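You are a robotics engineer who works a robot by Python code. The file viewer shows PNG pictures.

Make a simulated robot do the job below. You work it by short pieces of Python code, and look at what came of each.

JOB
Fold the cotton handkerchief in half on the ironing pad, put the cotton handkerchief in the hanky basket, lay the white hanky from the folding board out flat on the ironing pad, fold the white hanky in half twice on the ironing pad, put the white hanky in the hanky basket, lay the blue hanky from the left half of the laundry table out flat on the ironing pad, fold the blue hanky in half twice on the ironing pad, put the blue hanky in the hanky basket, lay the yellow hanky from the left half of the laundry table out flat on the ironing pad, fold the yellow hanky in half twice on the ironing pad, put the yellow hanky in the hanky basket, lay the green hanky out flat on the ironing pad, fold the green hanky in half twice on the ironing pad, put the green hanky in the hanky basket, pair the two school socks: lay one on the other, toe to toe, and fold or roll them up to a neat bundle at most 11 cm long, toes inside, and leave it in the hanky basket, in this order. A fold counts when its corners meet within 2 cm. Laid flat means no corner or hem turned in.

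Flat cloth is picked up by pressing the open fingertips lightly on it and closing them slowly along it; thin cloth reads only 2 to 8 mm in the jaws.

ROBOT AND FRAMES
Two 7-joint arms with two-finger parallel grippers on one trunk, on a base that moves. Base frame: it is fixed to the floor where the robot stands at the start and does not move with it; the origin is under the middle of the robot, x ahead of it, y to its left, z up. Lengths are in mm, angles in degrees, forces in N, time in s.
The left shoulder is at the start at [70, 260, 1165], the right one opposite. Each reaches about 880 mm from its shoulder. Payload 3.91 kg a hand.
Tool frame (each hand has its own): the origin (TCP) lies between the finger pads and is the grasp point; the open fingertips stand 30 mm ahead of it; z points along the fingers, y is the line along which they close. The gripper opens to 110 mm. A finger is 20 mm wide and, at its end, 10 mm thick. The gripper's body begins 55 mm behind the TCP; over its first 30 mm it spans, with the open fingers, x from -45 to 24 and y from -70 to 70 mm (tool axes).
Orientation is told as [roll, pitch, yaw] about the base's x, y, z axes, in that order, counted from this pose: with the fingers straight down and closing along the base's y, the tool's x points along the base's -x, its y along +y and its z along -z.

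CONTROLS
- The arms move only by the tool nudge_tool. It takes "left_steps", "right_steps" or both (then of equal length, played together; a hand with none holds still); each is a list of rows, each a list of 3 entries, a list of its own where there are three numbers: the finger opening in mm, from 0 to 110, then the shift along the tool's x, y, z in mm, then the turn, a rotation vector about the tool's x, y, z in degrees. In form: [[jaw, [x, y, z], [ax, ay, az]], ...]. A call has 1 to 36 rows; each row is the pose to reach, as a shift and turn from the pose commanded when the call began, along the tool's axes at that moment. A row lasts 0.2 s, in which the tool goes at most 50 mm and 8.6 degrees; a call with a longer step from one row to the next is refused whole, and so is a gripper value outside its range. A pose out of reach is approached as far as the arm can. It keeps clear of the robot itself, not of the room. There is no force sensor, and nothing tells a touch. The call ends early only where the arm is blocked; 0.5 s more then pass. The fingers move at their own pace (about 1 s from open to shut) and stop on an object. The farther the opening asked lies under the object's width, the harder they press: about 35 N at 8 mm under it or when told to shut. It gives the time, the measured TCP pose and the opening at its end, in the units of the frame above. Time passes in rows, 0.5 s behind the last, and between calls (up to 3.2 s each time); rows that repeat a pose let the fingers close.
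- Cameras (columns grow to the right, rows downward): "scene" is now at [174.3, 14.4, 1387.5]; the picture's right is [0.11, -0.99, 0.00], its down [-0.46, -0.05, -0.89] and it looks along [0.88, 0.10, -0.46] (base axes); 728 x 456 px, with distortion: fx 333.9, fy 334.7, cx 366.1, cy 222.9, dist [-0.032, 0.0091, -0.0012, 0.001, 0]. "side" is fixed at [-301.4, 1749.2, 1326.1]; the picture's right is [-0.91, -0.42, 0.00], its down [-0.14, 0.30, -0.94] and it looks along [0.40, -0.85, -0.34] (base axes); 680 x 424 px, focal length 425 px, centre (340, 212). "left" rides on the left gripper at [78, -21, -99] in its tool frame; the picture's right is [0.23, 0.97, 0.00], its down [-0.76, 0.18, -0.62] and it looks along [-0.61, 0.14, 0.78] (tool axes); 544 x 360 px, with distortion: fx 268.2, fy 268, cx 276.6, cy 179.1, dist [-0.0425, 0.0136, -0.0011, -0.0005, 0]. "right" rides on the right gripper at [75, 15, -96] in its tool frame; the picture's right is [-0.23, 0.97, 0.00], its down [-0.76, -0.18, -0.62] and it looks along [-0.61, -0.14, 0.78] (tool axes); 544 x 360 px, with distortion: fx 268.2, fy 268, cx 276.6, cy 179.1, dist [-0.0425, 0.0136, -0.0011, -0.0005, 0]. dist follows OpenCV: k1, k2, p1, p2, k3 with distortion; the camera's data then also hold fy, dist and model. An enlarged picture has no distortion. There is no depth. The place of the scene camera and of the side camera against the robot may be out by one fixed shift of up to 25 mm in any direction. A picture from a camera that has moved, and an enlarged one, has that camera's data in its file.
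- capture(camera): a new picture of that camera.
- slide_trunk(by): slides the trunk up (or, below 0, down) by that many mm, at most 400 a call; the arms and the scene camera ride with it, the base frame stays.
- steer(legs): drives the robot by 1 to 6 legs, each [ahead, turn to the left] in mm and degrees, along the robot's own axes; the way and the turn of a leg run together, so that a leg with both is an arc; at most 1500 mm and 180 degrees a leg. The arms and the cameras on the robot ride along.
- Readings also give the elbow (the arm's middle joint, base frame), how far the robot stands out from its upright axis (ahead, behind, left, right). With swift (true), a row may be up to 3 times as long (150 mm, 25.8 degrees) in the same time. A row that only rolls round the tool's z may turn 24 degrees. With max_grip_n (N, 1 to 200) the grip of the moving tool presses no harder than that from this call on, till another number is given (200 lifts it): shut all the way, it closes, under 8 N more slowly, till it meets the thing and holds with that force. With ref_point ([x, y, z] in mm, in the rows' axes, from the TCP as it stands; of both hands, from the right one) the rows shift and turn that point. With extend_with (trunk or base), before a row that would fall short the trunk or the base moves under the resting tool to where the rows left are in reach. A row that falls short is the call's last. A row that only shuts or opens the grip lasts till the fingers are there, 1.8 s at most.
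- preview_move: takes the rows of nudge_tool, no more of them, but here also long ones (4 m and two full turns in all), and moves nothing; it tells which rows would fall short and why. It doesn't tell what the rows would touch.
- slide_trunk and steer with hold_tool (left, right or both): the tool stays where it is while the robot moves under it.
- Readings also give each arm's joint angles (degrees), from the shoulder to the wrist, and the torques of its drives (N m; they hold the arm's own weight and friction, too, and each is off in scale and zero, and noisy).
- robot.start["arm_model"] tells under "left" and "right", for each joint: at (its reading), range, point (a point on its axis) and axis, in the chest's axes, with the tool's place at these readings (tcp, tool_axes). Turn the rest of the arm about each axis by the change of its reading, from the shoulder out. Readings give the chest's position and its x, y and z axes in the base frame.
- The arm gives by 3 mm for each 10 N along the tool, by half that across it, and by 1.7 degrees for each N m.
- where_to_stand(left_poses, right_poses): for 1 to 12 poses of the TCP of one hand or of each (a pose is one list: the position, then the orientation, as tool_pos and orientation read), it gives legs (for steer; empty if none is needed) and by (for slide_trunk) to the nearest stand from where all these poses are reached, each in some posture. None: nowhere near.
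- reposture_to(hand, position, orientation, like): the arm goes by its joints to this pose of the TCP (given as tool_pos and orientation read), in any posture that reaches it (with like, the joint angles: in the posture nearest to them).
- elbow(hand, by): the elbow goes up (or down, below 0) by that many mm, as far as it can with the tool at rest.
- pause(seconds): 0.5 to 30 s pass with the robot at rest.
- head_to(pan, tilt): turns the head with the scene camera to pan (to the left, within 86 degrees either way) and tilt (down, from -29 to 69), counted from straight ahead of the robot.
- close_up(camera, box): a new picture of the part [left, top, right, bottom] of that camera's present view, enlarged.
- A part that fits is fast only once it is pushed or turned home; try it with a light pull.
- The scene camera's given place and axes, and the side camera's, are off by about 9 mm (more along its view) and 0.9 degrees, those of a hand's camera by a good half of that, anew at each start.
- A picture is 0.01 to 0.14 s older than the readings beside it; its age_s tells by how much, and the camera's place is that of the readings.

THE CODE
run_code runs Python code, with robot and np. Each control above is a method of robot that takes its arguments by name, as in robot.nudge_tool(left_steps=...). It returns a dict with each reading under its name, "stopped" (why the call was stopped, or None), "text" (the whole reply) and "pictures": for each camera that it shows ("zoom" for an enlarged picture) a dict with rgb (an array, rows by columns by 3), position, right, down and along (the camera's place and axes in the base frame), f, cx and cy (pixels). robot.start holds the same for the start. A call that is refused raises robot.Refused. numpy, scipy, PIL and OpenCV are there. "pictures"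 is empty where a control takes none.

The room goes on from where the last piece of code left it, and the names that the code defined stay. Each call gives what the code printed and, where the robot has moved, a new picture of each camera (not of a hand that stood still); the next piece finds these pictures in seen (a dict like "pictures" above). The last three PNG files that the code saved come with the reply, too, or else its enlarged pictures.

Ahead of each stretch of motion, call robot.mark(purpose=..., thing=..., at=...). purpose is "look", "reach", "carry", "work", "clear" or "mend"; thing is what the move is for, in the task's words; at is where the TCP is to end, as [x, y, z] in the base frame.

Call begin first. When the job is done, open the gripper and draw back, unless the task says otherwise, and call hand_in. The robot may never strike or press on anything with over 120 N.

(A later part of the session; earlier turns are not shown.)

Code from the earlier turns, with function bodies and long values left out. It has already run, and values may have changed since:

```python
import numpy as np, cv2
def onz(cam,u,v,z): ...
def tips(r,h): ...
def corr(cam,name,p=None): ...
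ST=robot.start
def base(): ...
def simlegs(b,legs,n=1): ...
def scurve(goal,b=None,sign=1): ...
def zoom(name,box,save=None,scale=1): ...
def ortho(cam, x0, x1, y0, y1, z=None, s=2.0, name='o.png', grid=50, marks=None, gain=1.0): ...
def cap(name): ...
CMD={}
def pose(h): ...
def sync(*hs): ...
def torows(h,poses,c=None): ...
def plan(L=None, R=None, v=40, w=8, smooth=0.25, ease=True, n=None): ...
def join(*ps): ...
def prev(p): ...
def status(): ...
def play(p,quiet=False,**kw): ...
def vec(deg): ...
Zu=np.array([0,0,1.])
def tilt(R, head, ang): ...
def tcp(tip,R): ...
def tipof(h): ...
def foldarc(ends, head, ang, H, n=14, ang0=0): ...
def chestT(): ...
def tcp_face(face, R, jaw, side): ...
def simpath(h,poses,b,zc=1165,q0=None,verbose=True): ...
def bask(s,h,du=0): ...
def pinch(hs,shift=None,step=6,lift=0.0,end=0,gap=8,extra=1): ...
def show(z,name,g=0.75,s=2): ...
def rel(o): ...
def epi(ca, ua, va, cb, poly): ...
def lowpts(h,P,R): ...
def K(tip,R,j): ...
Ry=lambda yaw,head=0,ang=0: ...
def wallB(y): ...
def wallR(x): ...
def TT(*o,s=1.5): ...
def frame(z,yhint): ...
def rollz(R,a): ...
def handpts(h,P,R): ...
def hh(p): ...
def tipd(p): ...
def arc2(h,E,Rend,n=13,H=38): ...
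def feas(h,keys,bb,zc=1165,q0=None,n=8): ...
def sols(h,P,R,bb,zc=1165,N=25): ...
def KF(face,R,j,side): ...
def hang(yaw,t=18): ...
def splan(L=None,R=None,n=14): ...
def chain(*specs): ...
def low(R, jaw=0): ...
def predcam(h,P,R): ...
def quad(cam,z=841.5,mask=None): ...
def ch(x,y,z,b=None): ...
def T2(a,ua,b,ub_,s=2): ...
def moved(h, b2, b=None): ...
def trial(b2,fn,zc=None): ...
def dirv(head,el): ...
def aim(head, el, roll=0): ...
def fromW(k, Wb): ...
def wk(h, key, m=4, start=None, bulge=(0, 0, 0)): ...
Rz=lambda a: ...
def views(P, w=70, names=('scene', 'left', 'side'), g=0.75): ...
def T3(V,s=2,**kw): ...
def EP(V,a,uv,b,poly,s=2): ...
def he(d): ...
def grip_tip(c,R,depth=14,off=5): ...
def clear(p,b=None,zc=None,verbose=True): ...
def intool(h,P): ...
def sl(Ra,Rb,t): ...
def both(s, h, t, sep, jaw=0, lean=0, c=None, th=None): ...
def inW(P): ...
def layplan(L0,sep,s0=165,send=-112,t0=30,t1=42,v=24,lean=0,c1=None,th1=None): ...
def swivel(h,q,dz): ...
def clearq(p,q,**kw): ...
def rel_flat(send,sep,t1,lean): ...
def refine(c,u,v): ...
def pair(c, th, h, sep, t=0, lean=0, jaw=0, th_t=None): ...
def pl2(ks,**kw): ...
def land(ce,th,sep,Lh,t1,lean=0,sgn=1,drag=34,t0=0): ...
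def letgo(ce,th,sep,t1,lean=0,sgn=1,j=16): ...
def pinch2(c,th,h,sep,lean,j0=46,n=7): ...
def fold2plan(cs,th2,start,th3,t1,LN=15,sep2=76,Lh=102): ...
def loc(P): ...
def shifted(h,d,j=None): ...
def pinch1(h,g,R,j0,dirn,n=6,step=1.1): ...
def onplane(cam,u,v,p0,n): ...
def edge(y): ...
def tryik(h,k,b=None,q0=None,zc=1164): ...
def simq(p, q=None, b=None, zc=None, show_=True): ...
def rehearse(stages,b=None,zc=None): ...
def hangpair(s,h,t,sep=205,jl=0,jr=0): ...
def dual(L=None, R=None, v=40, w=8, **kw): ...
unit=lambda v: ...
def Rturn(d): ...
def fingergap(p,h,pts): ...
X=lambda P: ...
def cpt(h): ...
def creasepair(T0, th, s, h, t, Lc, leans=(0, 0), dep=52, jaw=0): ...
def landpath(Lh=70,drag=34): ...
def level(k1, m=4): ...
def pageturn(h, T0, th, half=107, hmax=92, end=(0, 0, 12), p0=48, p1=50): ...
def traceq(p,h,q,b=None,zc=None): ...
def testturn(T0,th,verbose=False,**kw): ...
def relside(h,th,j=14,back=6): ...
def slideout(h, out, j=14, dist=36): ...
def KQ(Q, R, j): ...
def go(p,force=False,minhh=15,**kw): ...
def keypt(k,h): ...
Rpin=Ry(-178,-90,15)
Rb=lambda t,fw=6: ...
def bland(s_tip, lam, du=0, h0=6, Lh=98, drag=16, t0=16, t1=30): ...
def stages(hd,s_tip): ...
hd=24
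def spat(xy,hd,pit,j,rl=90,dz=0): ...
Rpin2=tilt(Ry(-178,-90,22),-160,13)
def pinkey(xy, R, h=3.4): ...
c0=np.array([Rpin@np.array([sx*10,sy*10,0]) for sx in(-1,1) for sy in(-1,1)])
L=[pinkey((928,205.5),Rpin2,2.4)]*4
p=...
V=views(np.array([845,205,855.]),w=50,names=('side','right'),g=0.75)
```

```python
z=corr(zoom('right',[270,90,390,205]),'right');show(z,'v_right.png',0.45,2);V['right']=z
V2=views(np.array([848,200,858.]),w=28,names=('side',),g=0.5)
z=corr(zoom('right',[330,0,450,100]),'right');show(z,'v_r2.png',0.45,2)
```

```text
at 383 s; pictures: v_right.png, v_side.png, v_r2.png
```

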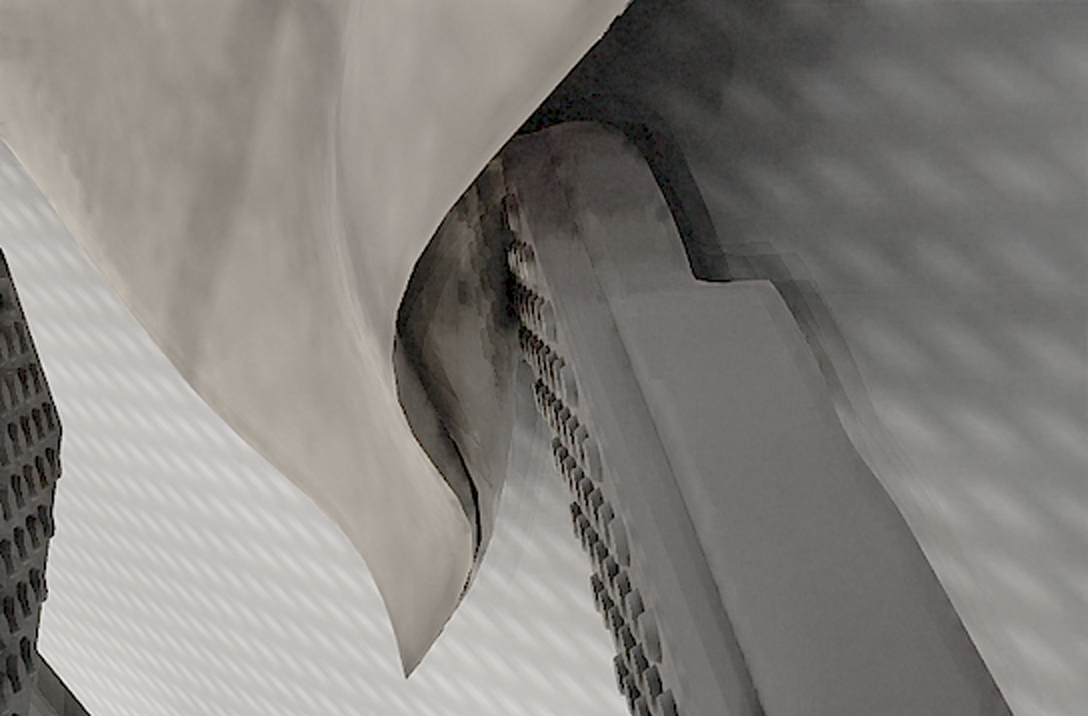

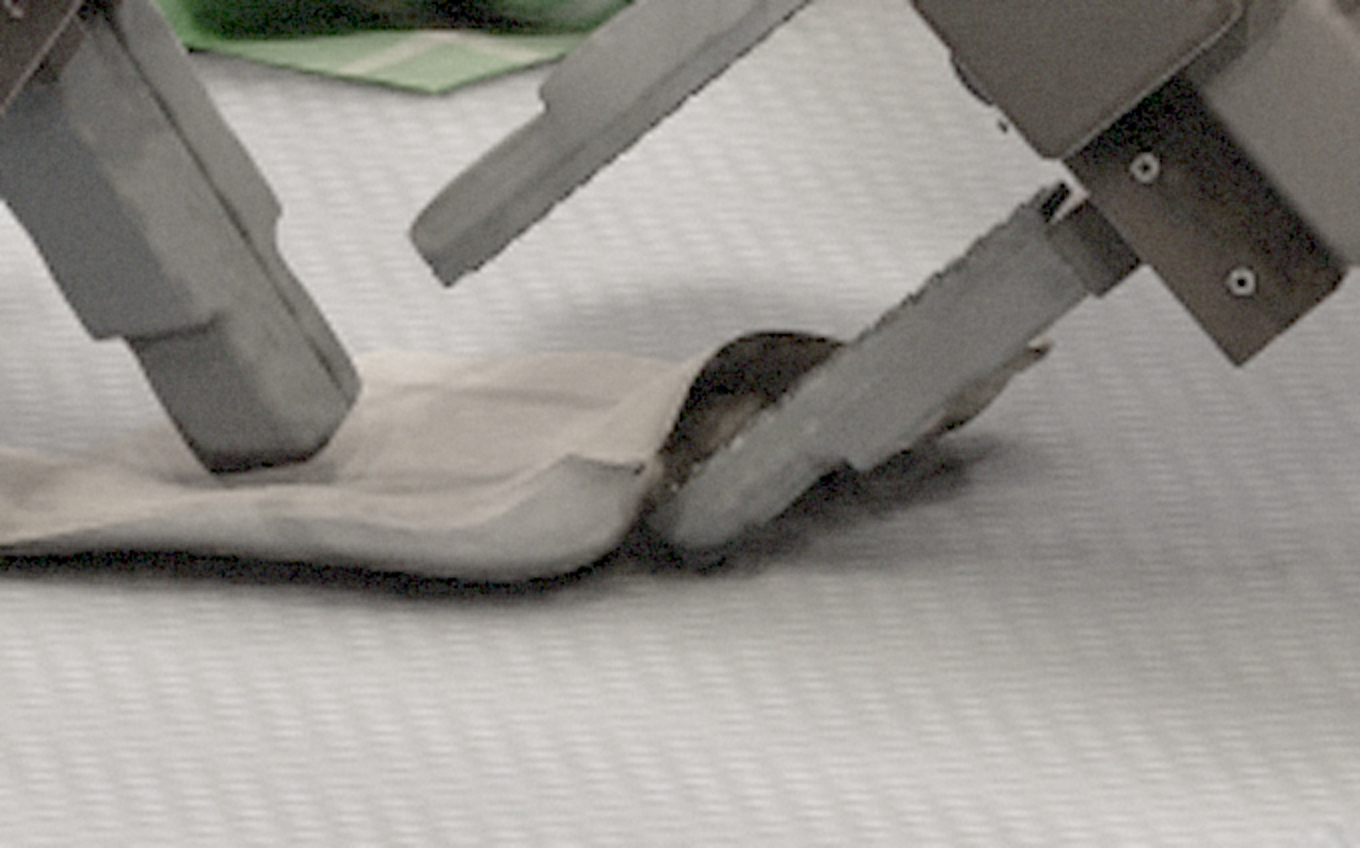

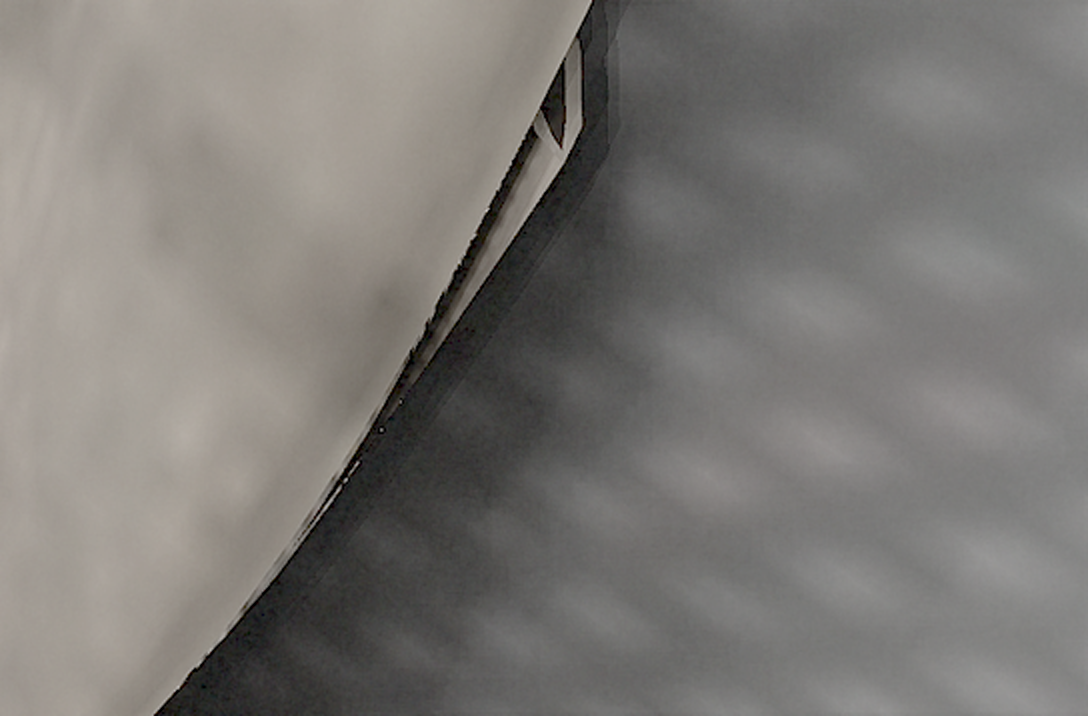

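```python
P_,R_=CMD['right'];bk=-vec(hd)
rows=[(P_+bk*2,R_,24),(P_+bk*6-Zu*2,R_,10),(P_+bk*9-Zu*4,R_,0),(P_+bk*9-Zu*4,R_,0)]
p=chain(lambda:{'right':rows},lambda:plan(L=[K((925,225,885),Rpin2,0),K((880,350,975),Ry(-150,-70,20),20)],v=45))
print(hh(p));go(p)
V=views(np.array([880,190,860.]),w=80,names=('side','right','left'),g=0.7)
```

```text
[40, 44, 46, 46, 51, 67, 92, 106, 124, 133]
right {'wall': 410, 'back': 384, 'shelf': 205, 'top': 13, 'err': 0} end q [ 104.  -17. -131.  118.  -74.  -53.  129.] elbow [ 784.   46. 1230.]
left {'wall': 716, 'back': 208, 'shelf': 182, 'top': 44, 'err': 0} end q [ 107.   32. -101.   97.  -66.   19.   -0.] elbow [ 661.  600. 1258.]
10 rows; every row is in reach
left [ 876.5  360.6 1003. ] [19.9, -3.5, -150.8] gap 20.0 err [ 0.   1.  -0.2] 0.3 q [108, 32, -103, 97, -64, 20, 0] tq [24.16, -2.11, 8.63, -1.2] elb [659.0, 600.0, 1263.0]
right [833.1 195.2 878.5] [-52.1, -0.1, 114.0] gap 2.5 err [-0.2  1.   0.6] 0.1 q [104, -17, -130, 118, -75, -53, 129] tq [18.27, 1.83, 4.14, -0.86] elb [784.0, 47.0, 1230.0]
t 385.2 chest [348.3, 102.5, 1164.3]
at 385 s; pictures: scene, right, left, side, v_side.png, v_right.png, v_left.png
```

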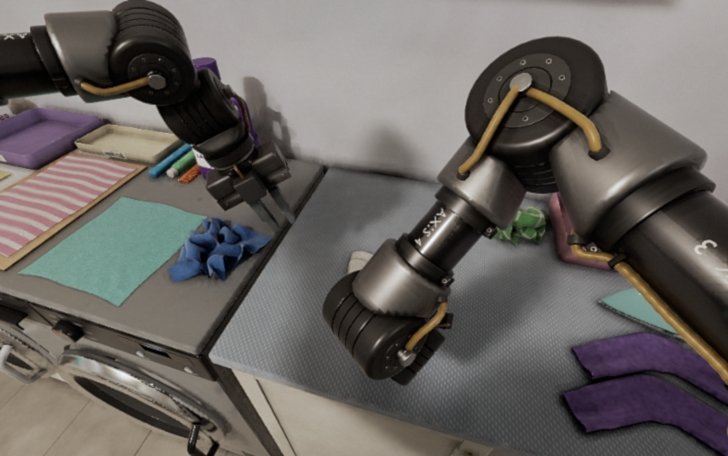

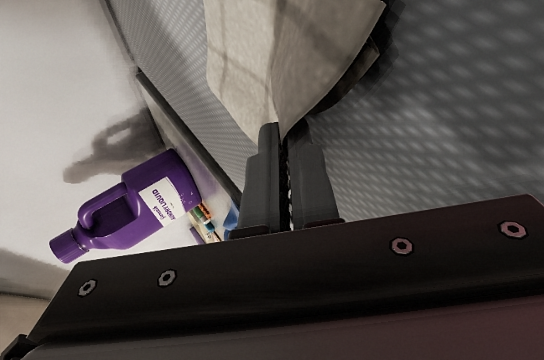

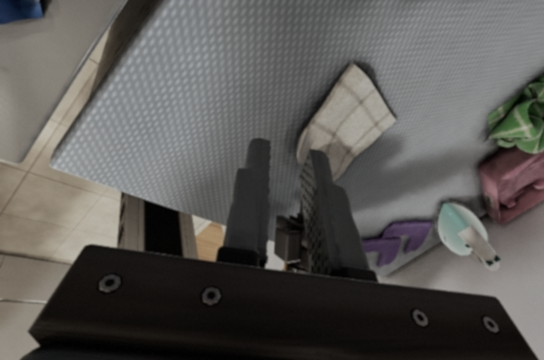

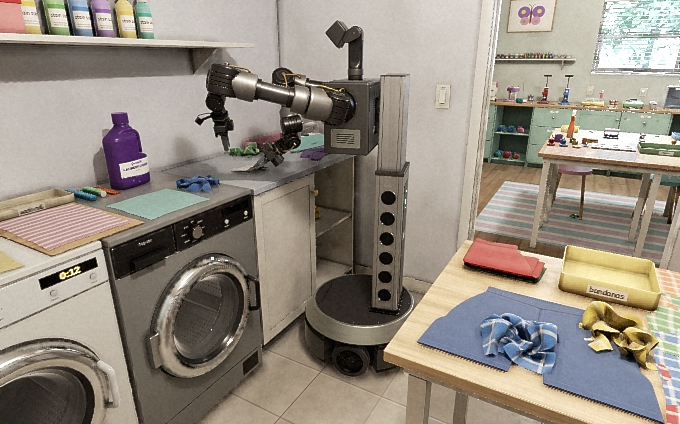

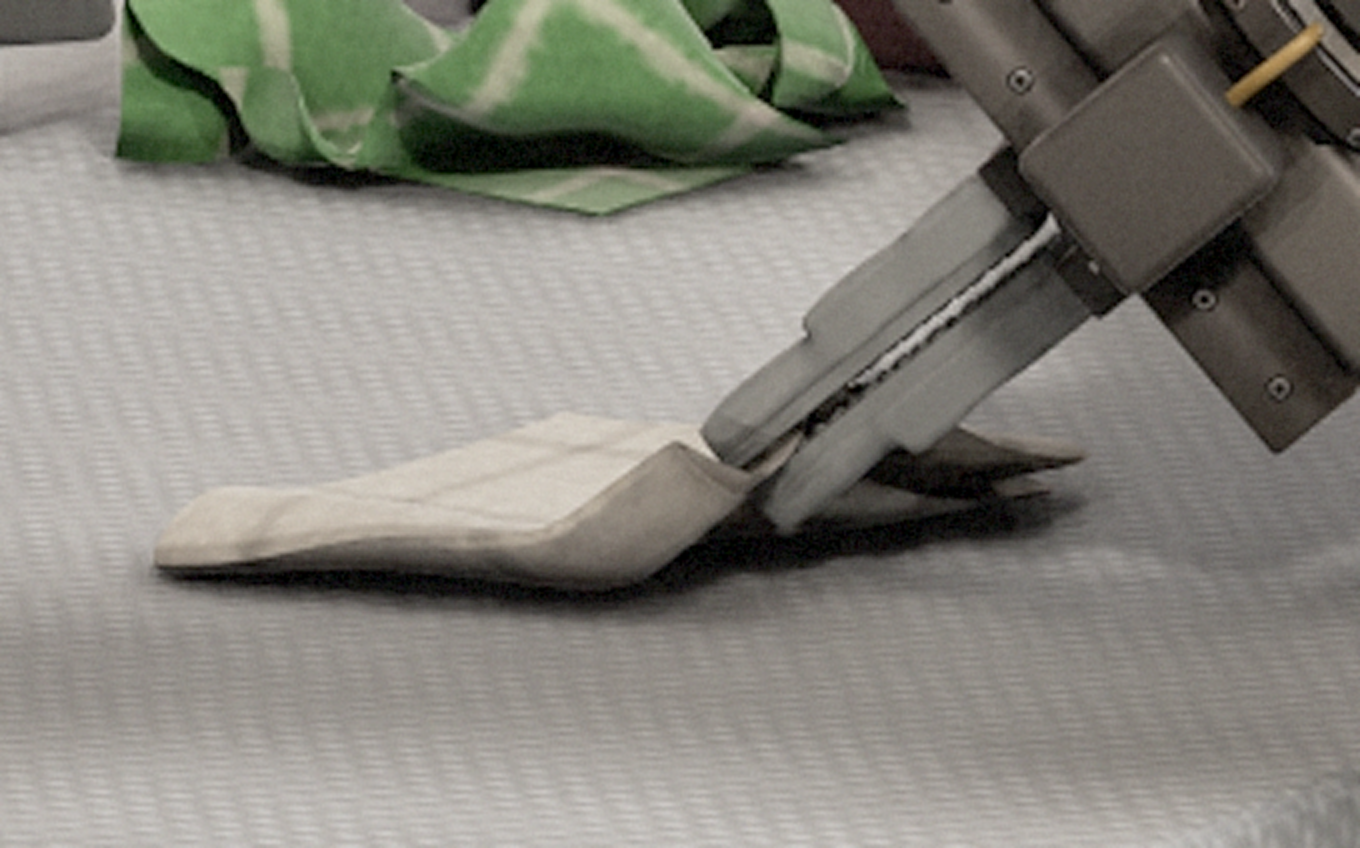

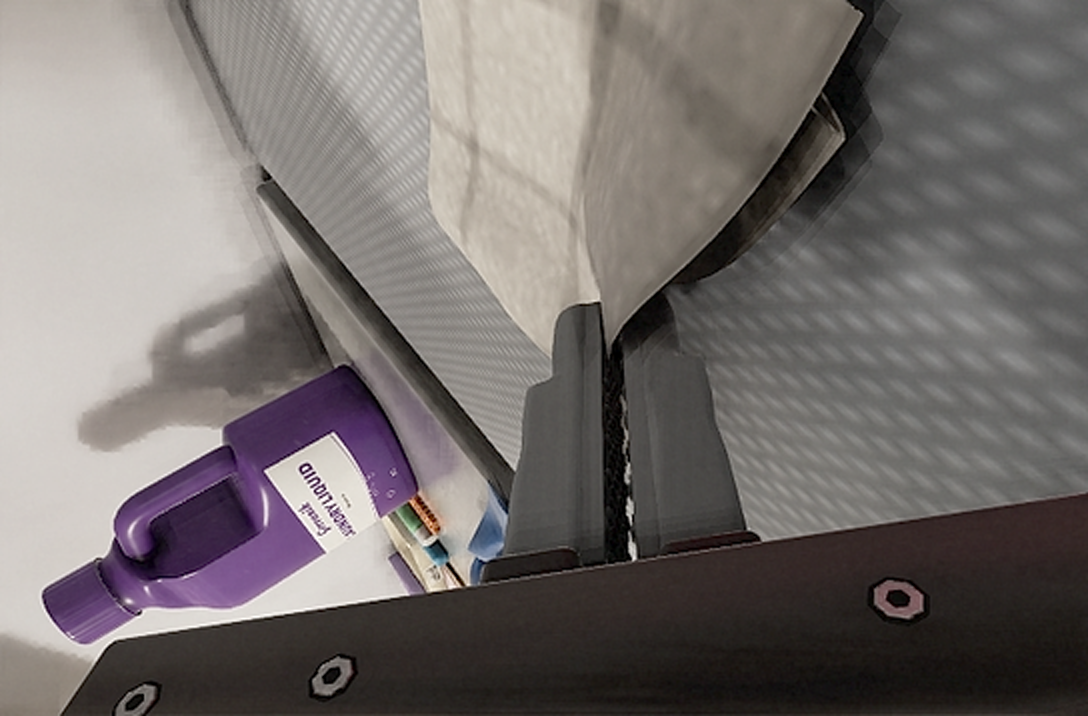

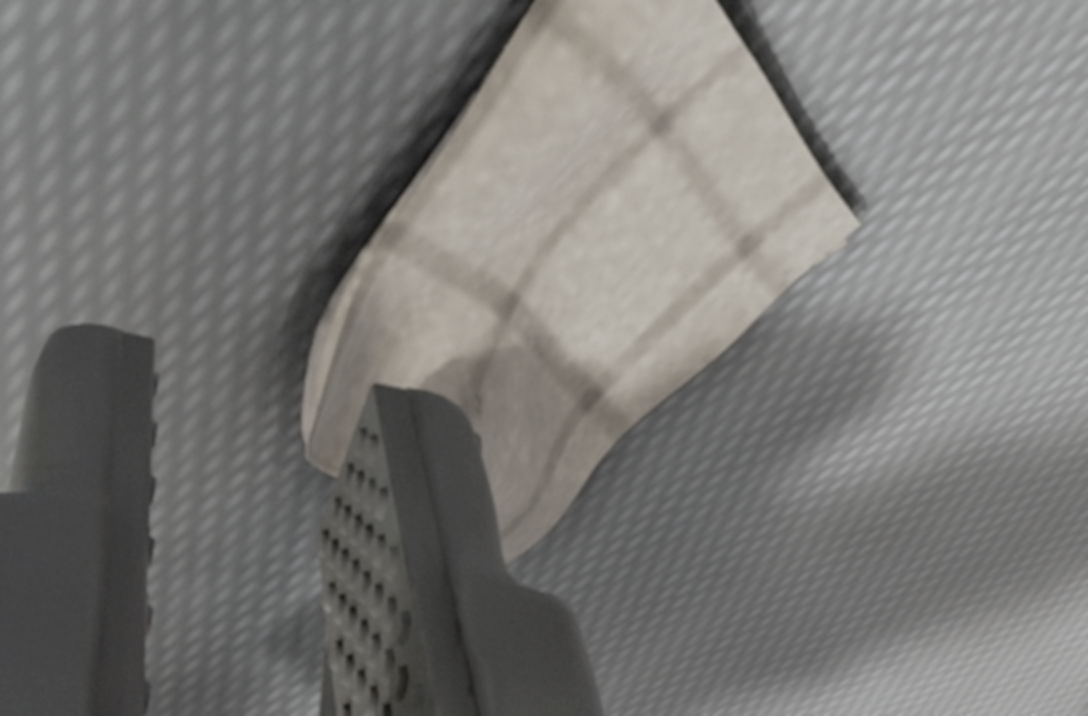

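```python
z=corr(zoom('right',[255,60,385,160]),'right');show(z,'v_right.png',0.42,2);V['right']=z
V2=views(np.array([848,195,858.]),w=28,names=('side',),g=0.45)
z=corr(zoom('left',[285,120,345,200]),'left');show(z,'v_left.png',0.6,2)
```

```text
at 385 s; pictures: v_right.png, v_side.png, v_left.png
```

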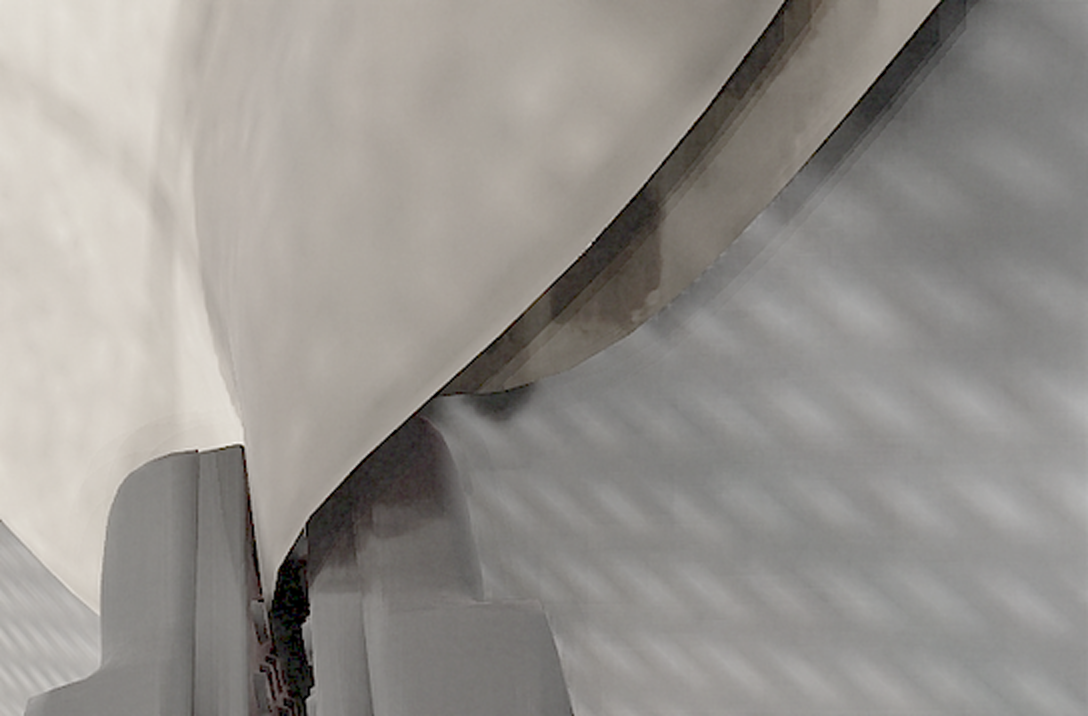

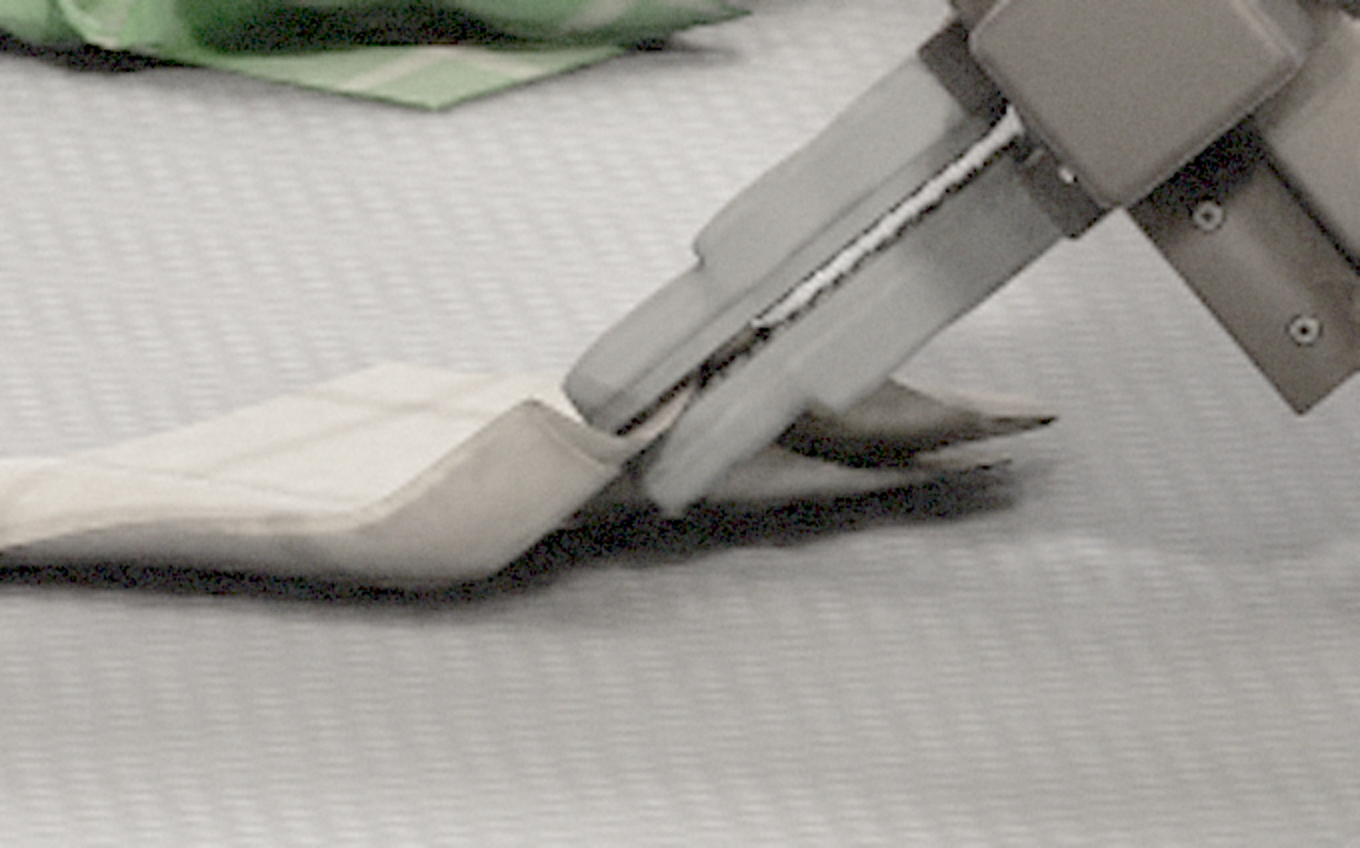

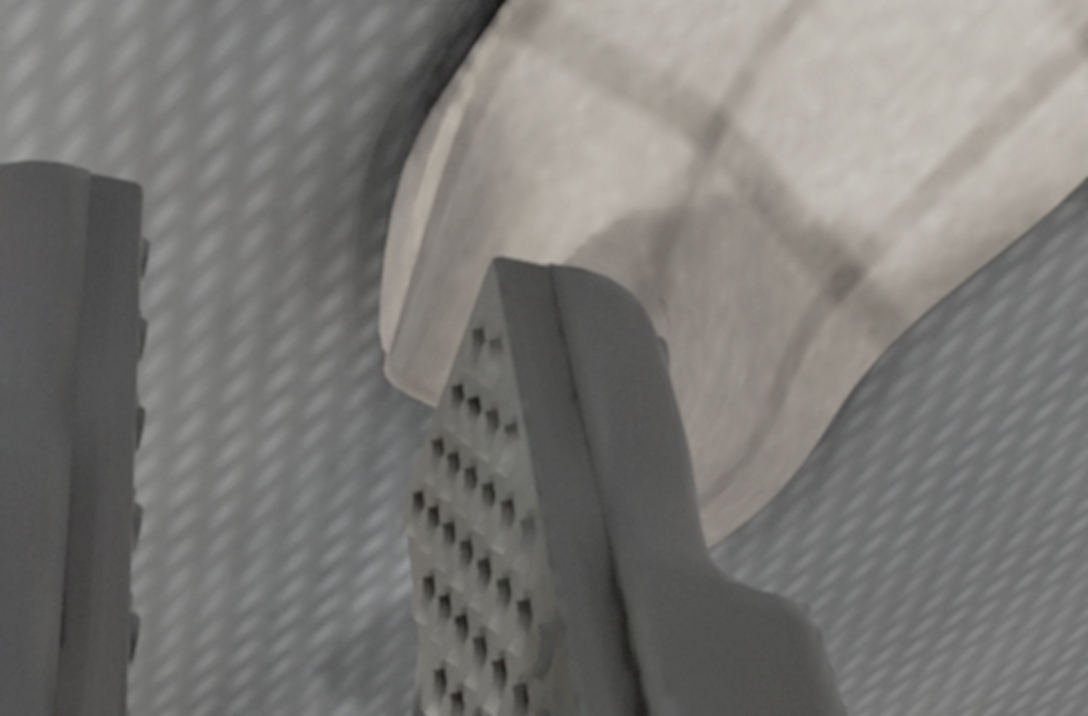

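```python
hd=20
P_,R_=CMD['right']
p=chain(lambda:{'right':[(P_,R_,18)]},lambda:plan(R=[KQ((842,200,853),aim(24,-46,90),30),KQ((826,192,848),aim(22,-62,90),44),KQ((817,188,862),aim(hd,-84,90),48)],v=20,w=8))
print(hh(p))
robot.mark(purpose='mend',thing='white hanky (folded): grip all layers at its near edge',at=p['right'][-1][0].tolist())
go(p)
V=views(np.array([860,190,855.]),w=65,names=('side','right','left'),g=0.7)
```

```text
[133, 127, 118, 110, 102, 93, 87, 81]
right {'wall': 376, 'back': 347, 'shelf': 165, 'top': 13, 'err': 0} end q [ 107.   -4. -116.   96.  -61.    8.   89.] elbow [ 811.  -29. 1259.]
8 rows; every row is in reach
left [ 876.5  360.3 1002.8] [19.9, -3.5, -150.9] gap 20.0 err [ 0.   0.7 -0.4] 0.4 q [108, 32, -103, 97, -64, 20, 0] tq [24.04, -1.37, 8.95, -1.29] elb [659.0, 599.0, 1263.0]
right [836.  196.2 894.6] [-6.1, -0.1, 110.0] gap 47.5 err [-0.5  1.1  0.3] 0.1 q [107, -4, -116, 96, -61, 8, 89] tq [21.09, 1.85, 6.01, -2.31] elb [810.0, -28.0, 1260.0]
t 387.6 chest [348.2, 102.4, 1163.6]
at 388 s; pictures: scene, right, side, v_side.png, v_right.png, v_left.png
```

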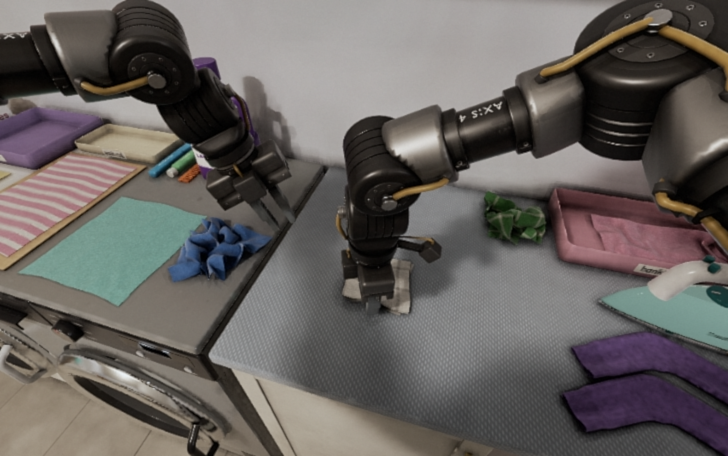

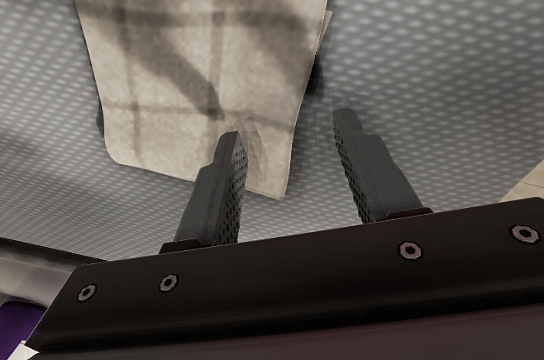

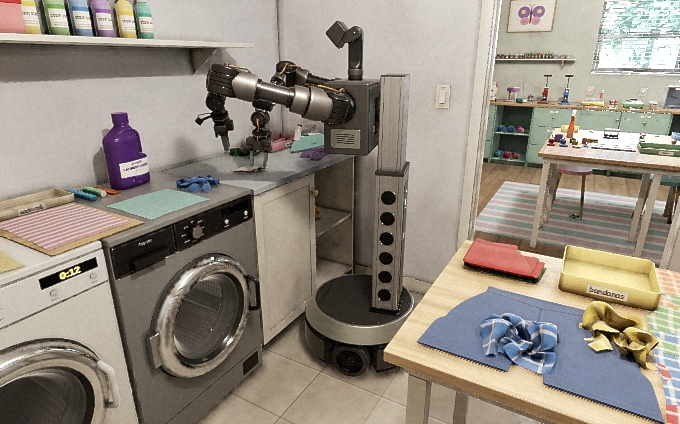

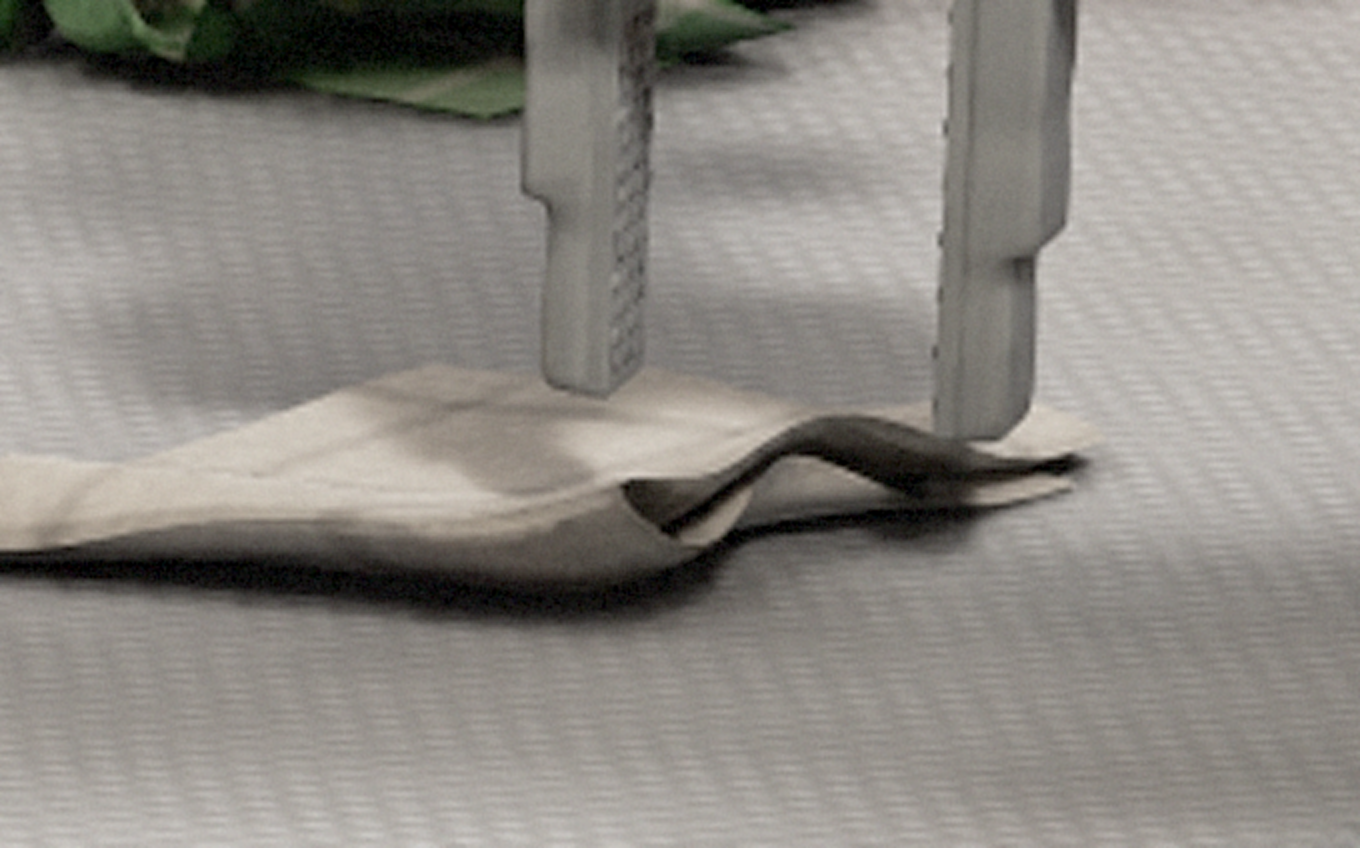

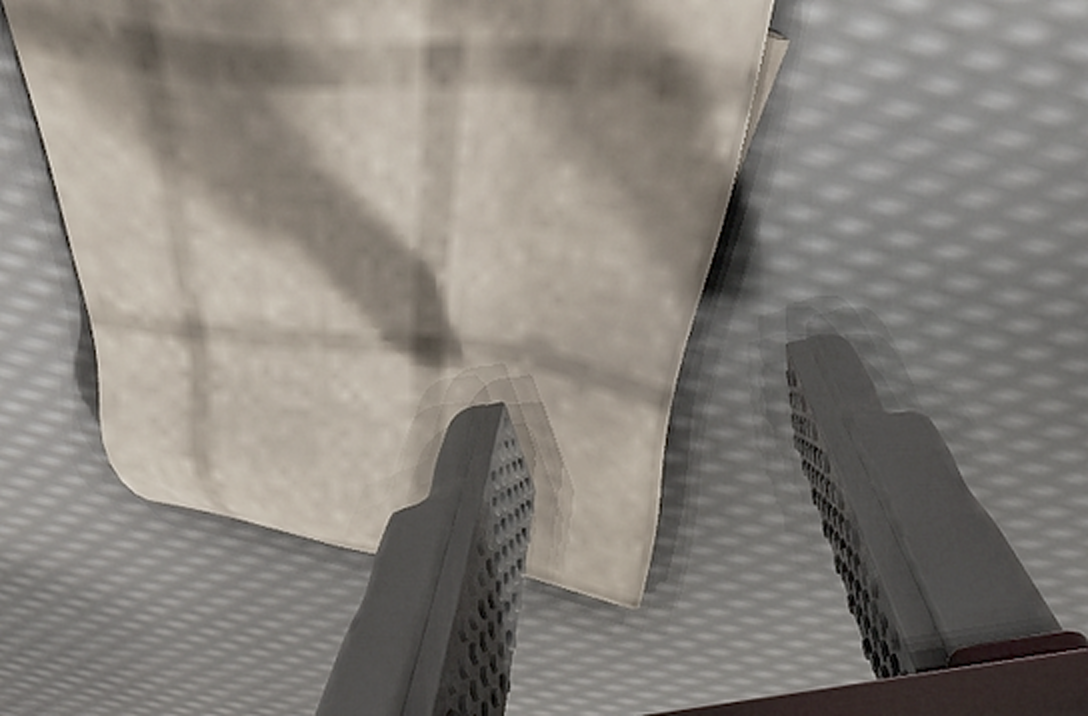

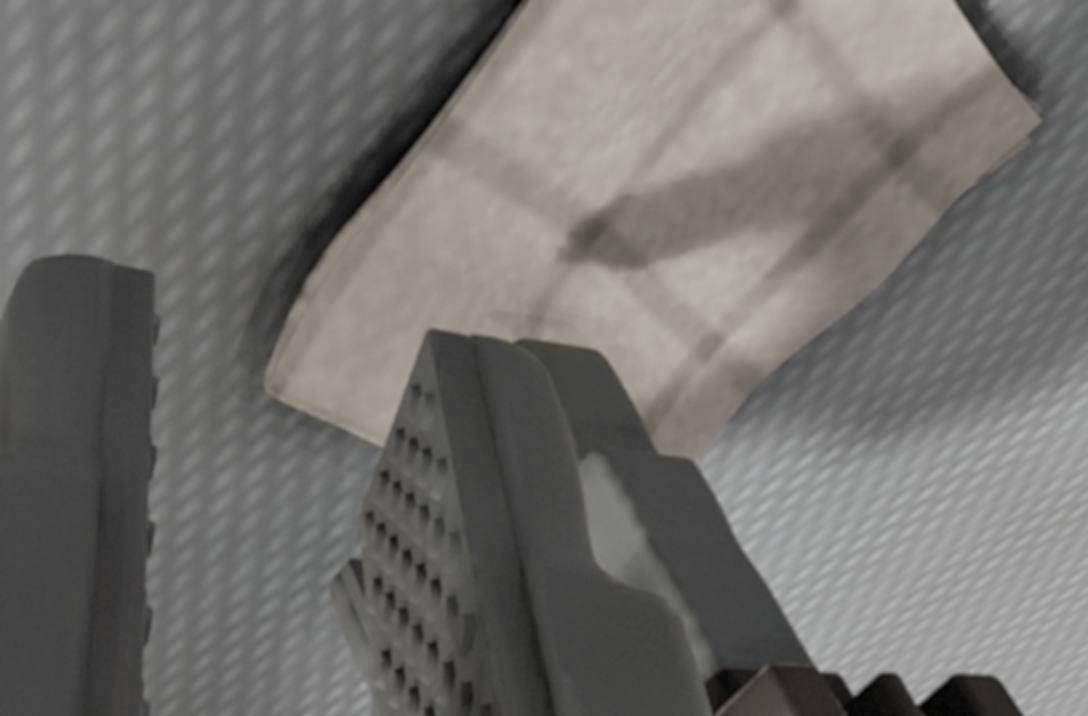

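```python
for uv in[(735,540),(790,522),(860,510),(930,508),(1000,505),(1070,488)]: print('low',uv,onz(V['side'],uv[0]/2,uv[1]/2,841.5).round(1))
topS=[(623,484),(680,479),(720,470),(760,440),(810,418),(870,416),(930,433),(980,453),(1040,460),(1080,455),(1103,440)]
for uv in[(640,605),(655,540),(664,450),(675,380),(698,310),(720,230),(745,140),(765,40)]: print('top',uv,EP(V,'right',uv,'side',topS))
print('M',T3(V,right=(788,40),side=(1070,488)))
print('corner',onz(V['left'],1042/2,120/2,844).round(1),onz(V['left'],1031/2,140/2,842.5).round(1))
print('50 cross',T3(V,right=(430,345),left=(585,240)))
Vs=views(np.array([860,190,855.]),w=75,names=('scene',),g=0.7)
```

```text
low (735, 540) [855.  192.4 841.5]
low (790, 522) [853.9 179.8 841.5]
low (860, 510) [848.6 169.3 841.5]
low (930, 508) [839.7 163.8 841.5]
low (1000, 505) [831.2 157.8 841.5]
low (1070, 488) [827.6 144.5 841.5]
top (640, 605) (array([835.1, 242.4, 863.7]), np.float64(0.2))
top (655, 540) (array([834.5, 225.7, 861.7]), np.float64(0.6))
top (664, 450) (array([836.2, 203.1, 863.1]), np.float64(0.5))
top (675, 380) (array([836.6, 189.6, 861.6]), np.float64(0.2))
top (698, 310) (array([834.8, 177.9, 858.3]), np.float64(0.3))
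top (720, 230) (array([833.5, 166.3, 853. ]), np.float64(0.3))
top (745, 140) (array([832.2, 153.8, 848.1]), np.float64(0.2))
top (765, 40) (array([832.1, 140.7, 844.8]), np.float64(0.2))
M (array([828.9, 141.2, 840.6]), [0.8, 0.8])
corner [949.4 129.8 844. ] [945.9 125.3 842.5]
50 cross (array([882.1, 197.9, 848.3]), [1.3, 1.3])
at 388 s; pictures: v_scene.png
```

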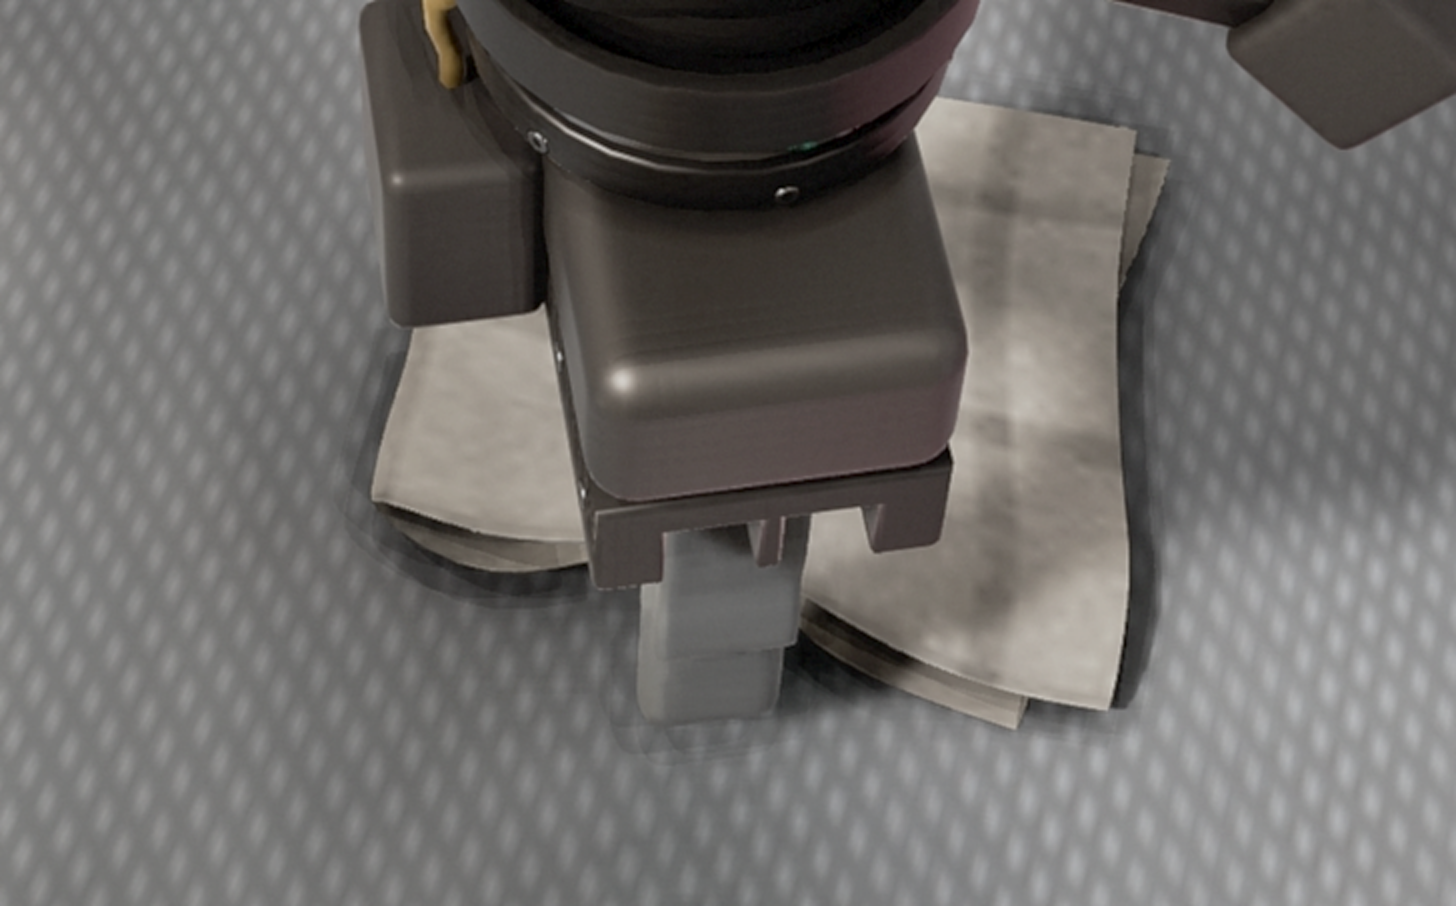

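```python
def atstand(b2,stages_):
    sv=dict(CMD)
    for h in sv: CMD[h]=moved(h,b2)
    try: rehearse(stages_,b=b2)
    finally: CMD.update(sv)
Rpin=tilt(Ry(-165,-75,16),0,12)
def stagesO(hd,pit,y=190):
    e=edge(y)
    return [('in',lambda:dual(L=[K((880,240,905),Rpin,0),pinkey((905,y+10),Rpin,2.4)],
          R=[K((700,170,890),aim(hd,-70,90),55),K((e-55,y-15,860),aim(hd,-pit-8,90),60),K((e-12,y,836),aim(hd,-pit,90),60)],v=36)),
        ('drag',lambda:plan(L=[pinkey((e+32,y+10),Rpin,2.4)],v=25))]
for back,hd_,pit in((100,24,25),(100,24,15),(130,24,15),(100,10,20)):
    b2=simlegs(base(),[[-back,0]])[-1];print('=====',b2.round(0),hd_,pit);atstand(b2,stagesO(hd_,pit))
```

```text
===== [250.  85.  10.] 24 25
in 9 rows, hh 77
left {'wall': 682, 'back': 277, 'shelf': 264, 'top': 51, 'err': 0} end q [  94.    3. -112.   62.  -50.   10.  -21.] elbow [ 650.  407. 1181.]
right {'wall': 350, 'back': 453, 'shelf': 253, 'top': 55, 'err': 64} end q [  97.  -23. -134.  123.  -84.  -63.  143.] elbow [ 670.   63. 1184.]
   left margin [62, 26, 35, 48, 21, 97, 151] err 0.3
   right margin [58, 0, 13, 11, 0, 52, 25] err 63.8
drag 9 rows, hh 33
left {'wall': 666, 'back': 292, 'shelf': 282, 'top': 51, 'err': 0} end q [  96.   17. -108.  115.  -56.  -16.    8.] elbow [ 625.  495. 1193.]
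   left margin [74, 28, 36, 29, 28, 99, 153] err 0.1
===== [250.  85.  10.] 24 15
in 11 rows, hh 79
left {'wall': 682, 'back': 277, 'shelf': 264, 'top': 51, 'err': 0} end q [  94.    3. -112.   62.  -50.   10.  -21.] elbow [ 650.  407. 1181.]
right {'wall': 350, 'back': 453, 'shelf': 253, 'top': 51, 'err': 91} end q [  94.  -23. -138.  119.  -84.  -72.  142.] elbow [ 671.   62. 1162.]
   left margin [62, 26, 35, 48, 20, 97, 151] err 0.5
   right margin [58, 0, 9, 11, 0, 43, 24] err 90.9
drag 9 rows, hh 37
left {'wall': 666, 'back': 292, 'shelf': 282, 'top': 51, 'err': 0} end q [  96.   17. -108.  115.  -56.  -16.    8.] elbow [ 625.  495. 1194.]
   left margin [74, 28, 36, 29, 28, 99, 153] err 0.1
===== [220.  80.  10.] 24 15
in 11 rows, hh 75
left {'wall': 682, 'back': 277, 'shelf': 268, 'top': 51, 'err': 0} end q [  94.   -2. -115.   50.  -49.   17.  -25.] elbow [ 623.  373. 1174.]
right {'wall': 340, 'back': 482, 'shelf': 280, 'top': 51, 'err': 76} end q [  93.  -23. -140.  116.  -84.  -73.  142.] elbow [ 642.   56. 1160.]
   left margin [62, 21, 32, 48, 20, 97, 147] err 0.3
   right margin [59, 0, 7, 15, 0, 42, 25] err 75.6
drag 9 rows, hh 37
left {'wall': 666, 'back': 292, 'shelf': 286, 'top': 51, 'err': 0} end q [  96.   17. -107.  109.  -55.  -13.    3.] elbow [ 596.  491. 1191.]
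   left margin [74, 24, 34, 35, 29, 101, 149] err 0.5
===== [250.  85.  10.] 10 20
in 10 rows, hh 77
left {'wall': 682, 'back': 277, 'shelf': 264, 'top': 51, 'err': 0} end q [  94.    3. -112.   62.  -50.   10.  -21.] elbow [ 650.  407. 1181.]
right {'wall': 352, 'back': 454, 'shelf': 255, 'top': 82, 'err': 97} end q [  97.  -23. -130.  118.  -84.  -53.  147.] elbow [ 669.   64. 1188.]
   left margin [62, 26, 35, 48, 20, 97, 151] err 0.3
   right margin [58, 0, 17, 15, 0, 62, 19] err 97.5
drag 9 rows, hh 37
left {'wall': 666, 'back': 292, 'shelf': 282, 'top': 51, 'err': 0} end q [  96.   17. -108.  115.  -56.  -16.    8.] elbow [ 625.  495. 1193.]
   left margin [74, 28, 36, 29, 28, 99, 153] err 0.1
at 388 s; pictures: none, as the robot has not moved
```

```python
def testedge(b2,y,hd_,pit,zc=None,rl=90):
    sv=dict(CMD)
    for h in sv: CMD[h]=moved(h,b2)
    if zc: 
        for h in sv: CMD[h]=(CMD[h][0]+Zu*(zc-1164),CMD[h][1])
    try:
        e=edge(y);p=plan(R=[K((720,y-10,890),aim(hd_,-72,rl),55),K((e-45,y-15,850),aim(hd_,-pit-5,rl),55),K((e-8,y,835),aim(hd_,-pit,rl),55)],v=30)
        tr=traceq(p,'right',np.array(ST['right_joint angles'],float),b2,zc)
        r=robot.preview_move(right_steps=torows('right',p['right']))['text'][:90] if np.allclose(b2,base()) and not zc else ''
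        print(b2.round(0),y,hd_,pit,zc,'err',round(max(t[1] for t in tr)),tr[-1][0].round(0),tr[-1][2].round(0),r)
    finally: CMD.update(sv)
for back in(0,100,160):
    b2=simlegs(base(),[[-back,0]])[-1]
    for y,hd_,pit in((190,24,50),(190,24,60),(190,40,45),(100,24,50),(100,40,40),(280,40,45)): testedge(b2,y,hd_,pit)
```

```text
[348. 102.  10.] 190 24 50 None err 45 [ 100.  -23. -117.  134.  -84.  -38.  145.] [ 763.   84. 1209.] right hand would fall short: row 7, 8, 9, 10 (row 7: joint 2, 5 at its end (1 is at the sh
[348. 102.  10.] 190 24 60 None err 17 [ 100.  -23. -113.  133.  -84.  -30.  143.] [ 762.   85. 1211.] right hand would fall short: row 8, 9, 10 (row 8: joint 2, 5 at its end (1 is at the shoul
[348. 102.  10.] 190 40 45 None err 41 [  98.  -23. -124.  139.  -84.  -54.  137.] [ 766.   83. 1195.] right hand would fall short: row 7, 8, 9, 10 (row 7: joint 2, 4, 5 at its end (1 is at the
[348. 102.  10.] 100 24 50 None err 68 [ 101.  -23. -125.  144.  -84.  -39.  156.] [ 764.   82. 1210.] right hand would fall short: row 7, 8, 9, 10, 11, 12 (row 7: joint 4 at its end (1 is at t
[348. 102.  10.] 100 40 40 None err 90 [ 105.  -23. -147.  144.  -42.  -73.  113.] [ 766.   75. 1228.] right hand would fall short: row 7, 8, 9, 10, 11, 12 (row 7: joint 4 at its end (1 is at t
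[348. 102.  10.] 280 40 45 None err 33 [  92.  -23. -114.  123.  -84.  -51.  119.] [ 765.   85. 1160.] right hand would fall short: row 8, 9, 10, 11 (row 8: joint 2, 5 at its end (1 is at the s
[250.  85.  10.] 190 24 50 None err 0 [ 103.  -22. -124.  123.  -79.  -41.  136.] [ 666.   61. 1222.] 
[250.  85.  10.] 190 24 60 None err 0 [ 106.  -16. -121.  120.  -67.  -30.  120.] [ 684.   26. 1245.] 
[250.  85.  10.] 190 40 45 None err 0 [ 103.  -17. -130.  128.  -66.  -57.  116.] [ 687.   30. 1224.] 
[250.  85.  10.] 100 24 50 None err 8 [ 104.  -23. -135.  140.  -84.  -50.  157.] [ 666.   62. 1224.] 
[250.  85.  10.] 100 40 40 None err 15 [  89.   16. -140.  141.    9.  -83.   23.] [ 741. -179. 1135.] 
[250.  85.  10.] 280 40 45 None err 0 [ 102.  -21. -125.  112.  -58.  -47.  102.] [ 670.   57. 1221.] 
[191.  75.  10.] 190 24 50 None err 0 [ 104.  -14. -126.  115.  -65.  -40.  115.] [ 633.    6. 1232.] 
[191.  75.  10.] 190 24 60 None err 0 [ 104.   -9. -122.  110.  -60.  -27.  104.] [ 645.  -21. 1240.] 
[191.  75.  10.] 190 40 45 None err 0 [ 100.   -2. -126.  120.  -48.  -53.   83.] [ 666.  -66. 1209.] 
[191.  75.  10.] 100 24 50 None err 0 [ 104.   -7. -131.  130.  -69.  -50.  123.] [ 654.  -41. 1233.] 
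[191.  75.  10.] 100 40 40 None err 0 [  87.   21. -118.  133.  -44.  -69.   58.] [ 679. -215. 1129.] 
[191.  75.  10.] 280 40 45 None err 0 [ 101.  -14. -125.  104.  -46.  -43.   83.] [ 637.    6. 1214.]
at 388 s; pictures: scene, side
```

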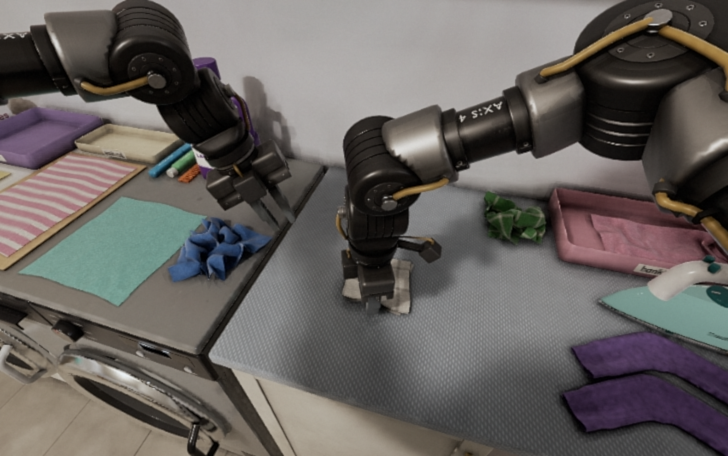

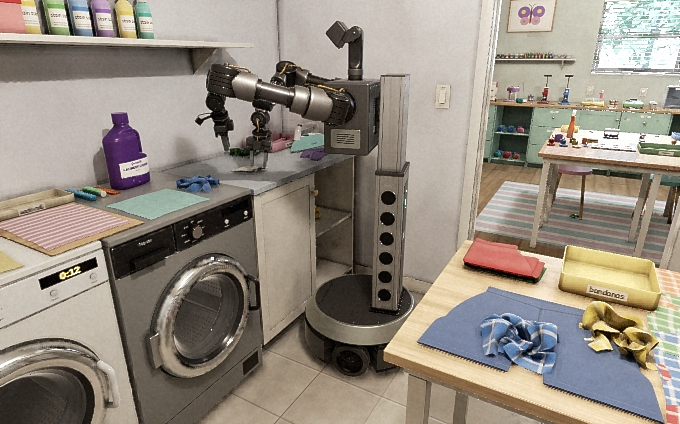

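```python
V=views(np.array([842,205,852.]),w=36,names=('scene','side'),g=0.5)
```

```text
at 388 s; pictures: v_scene.png, v_side.png
```

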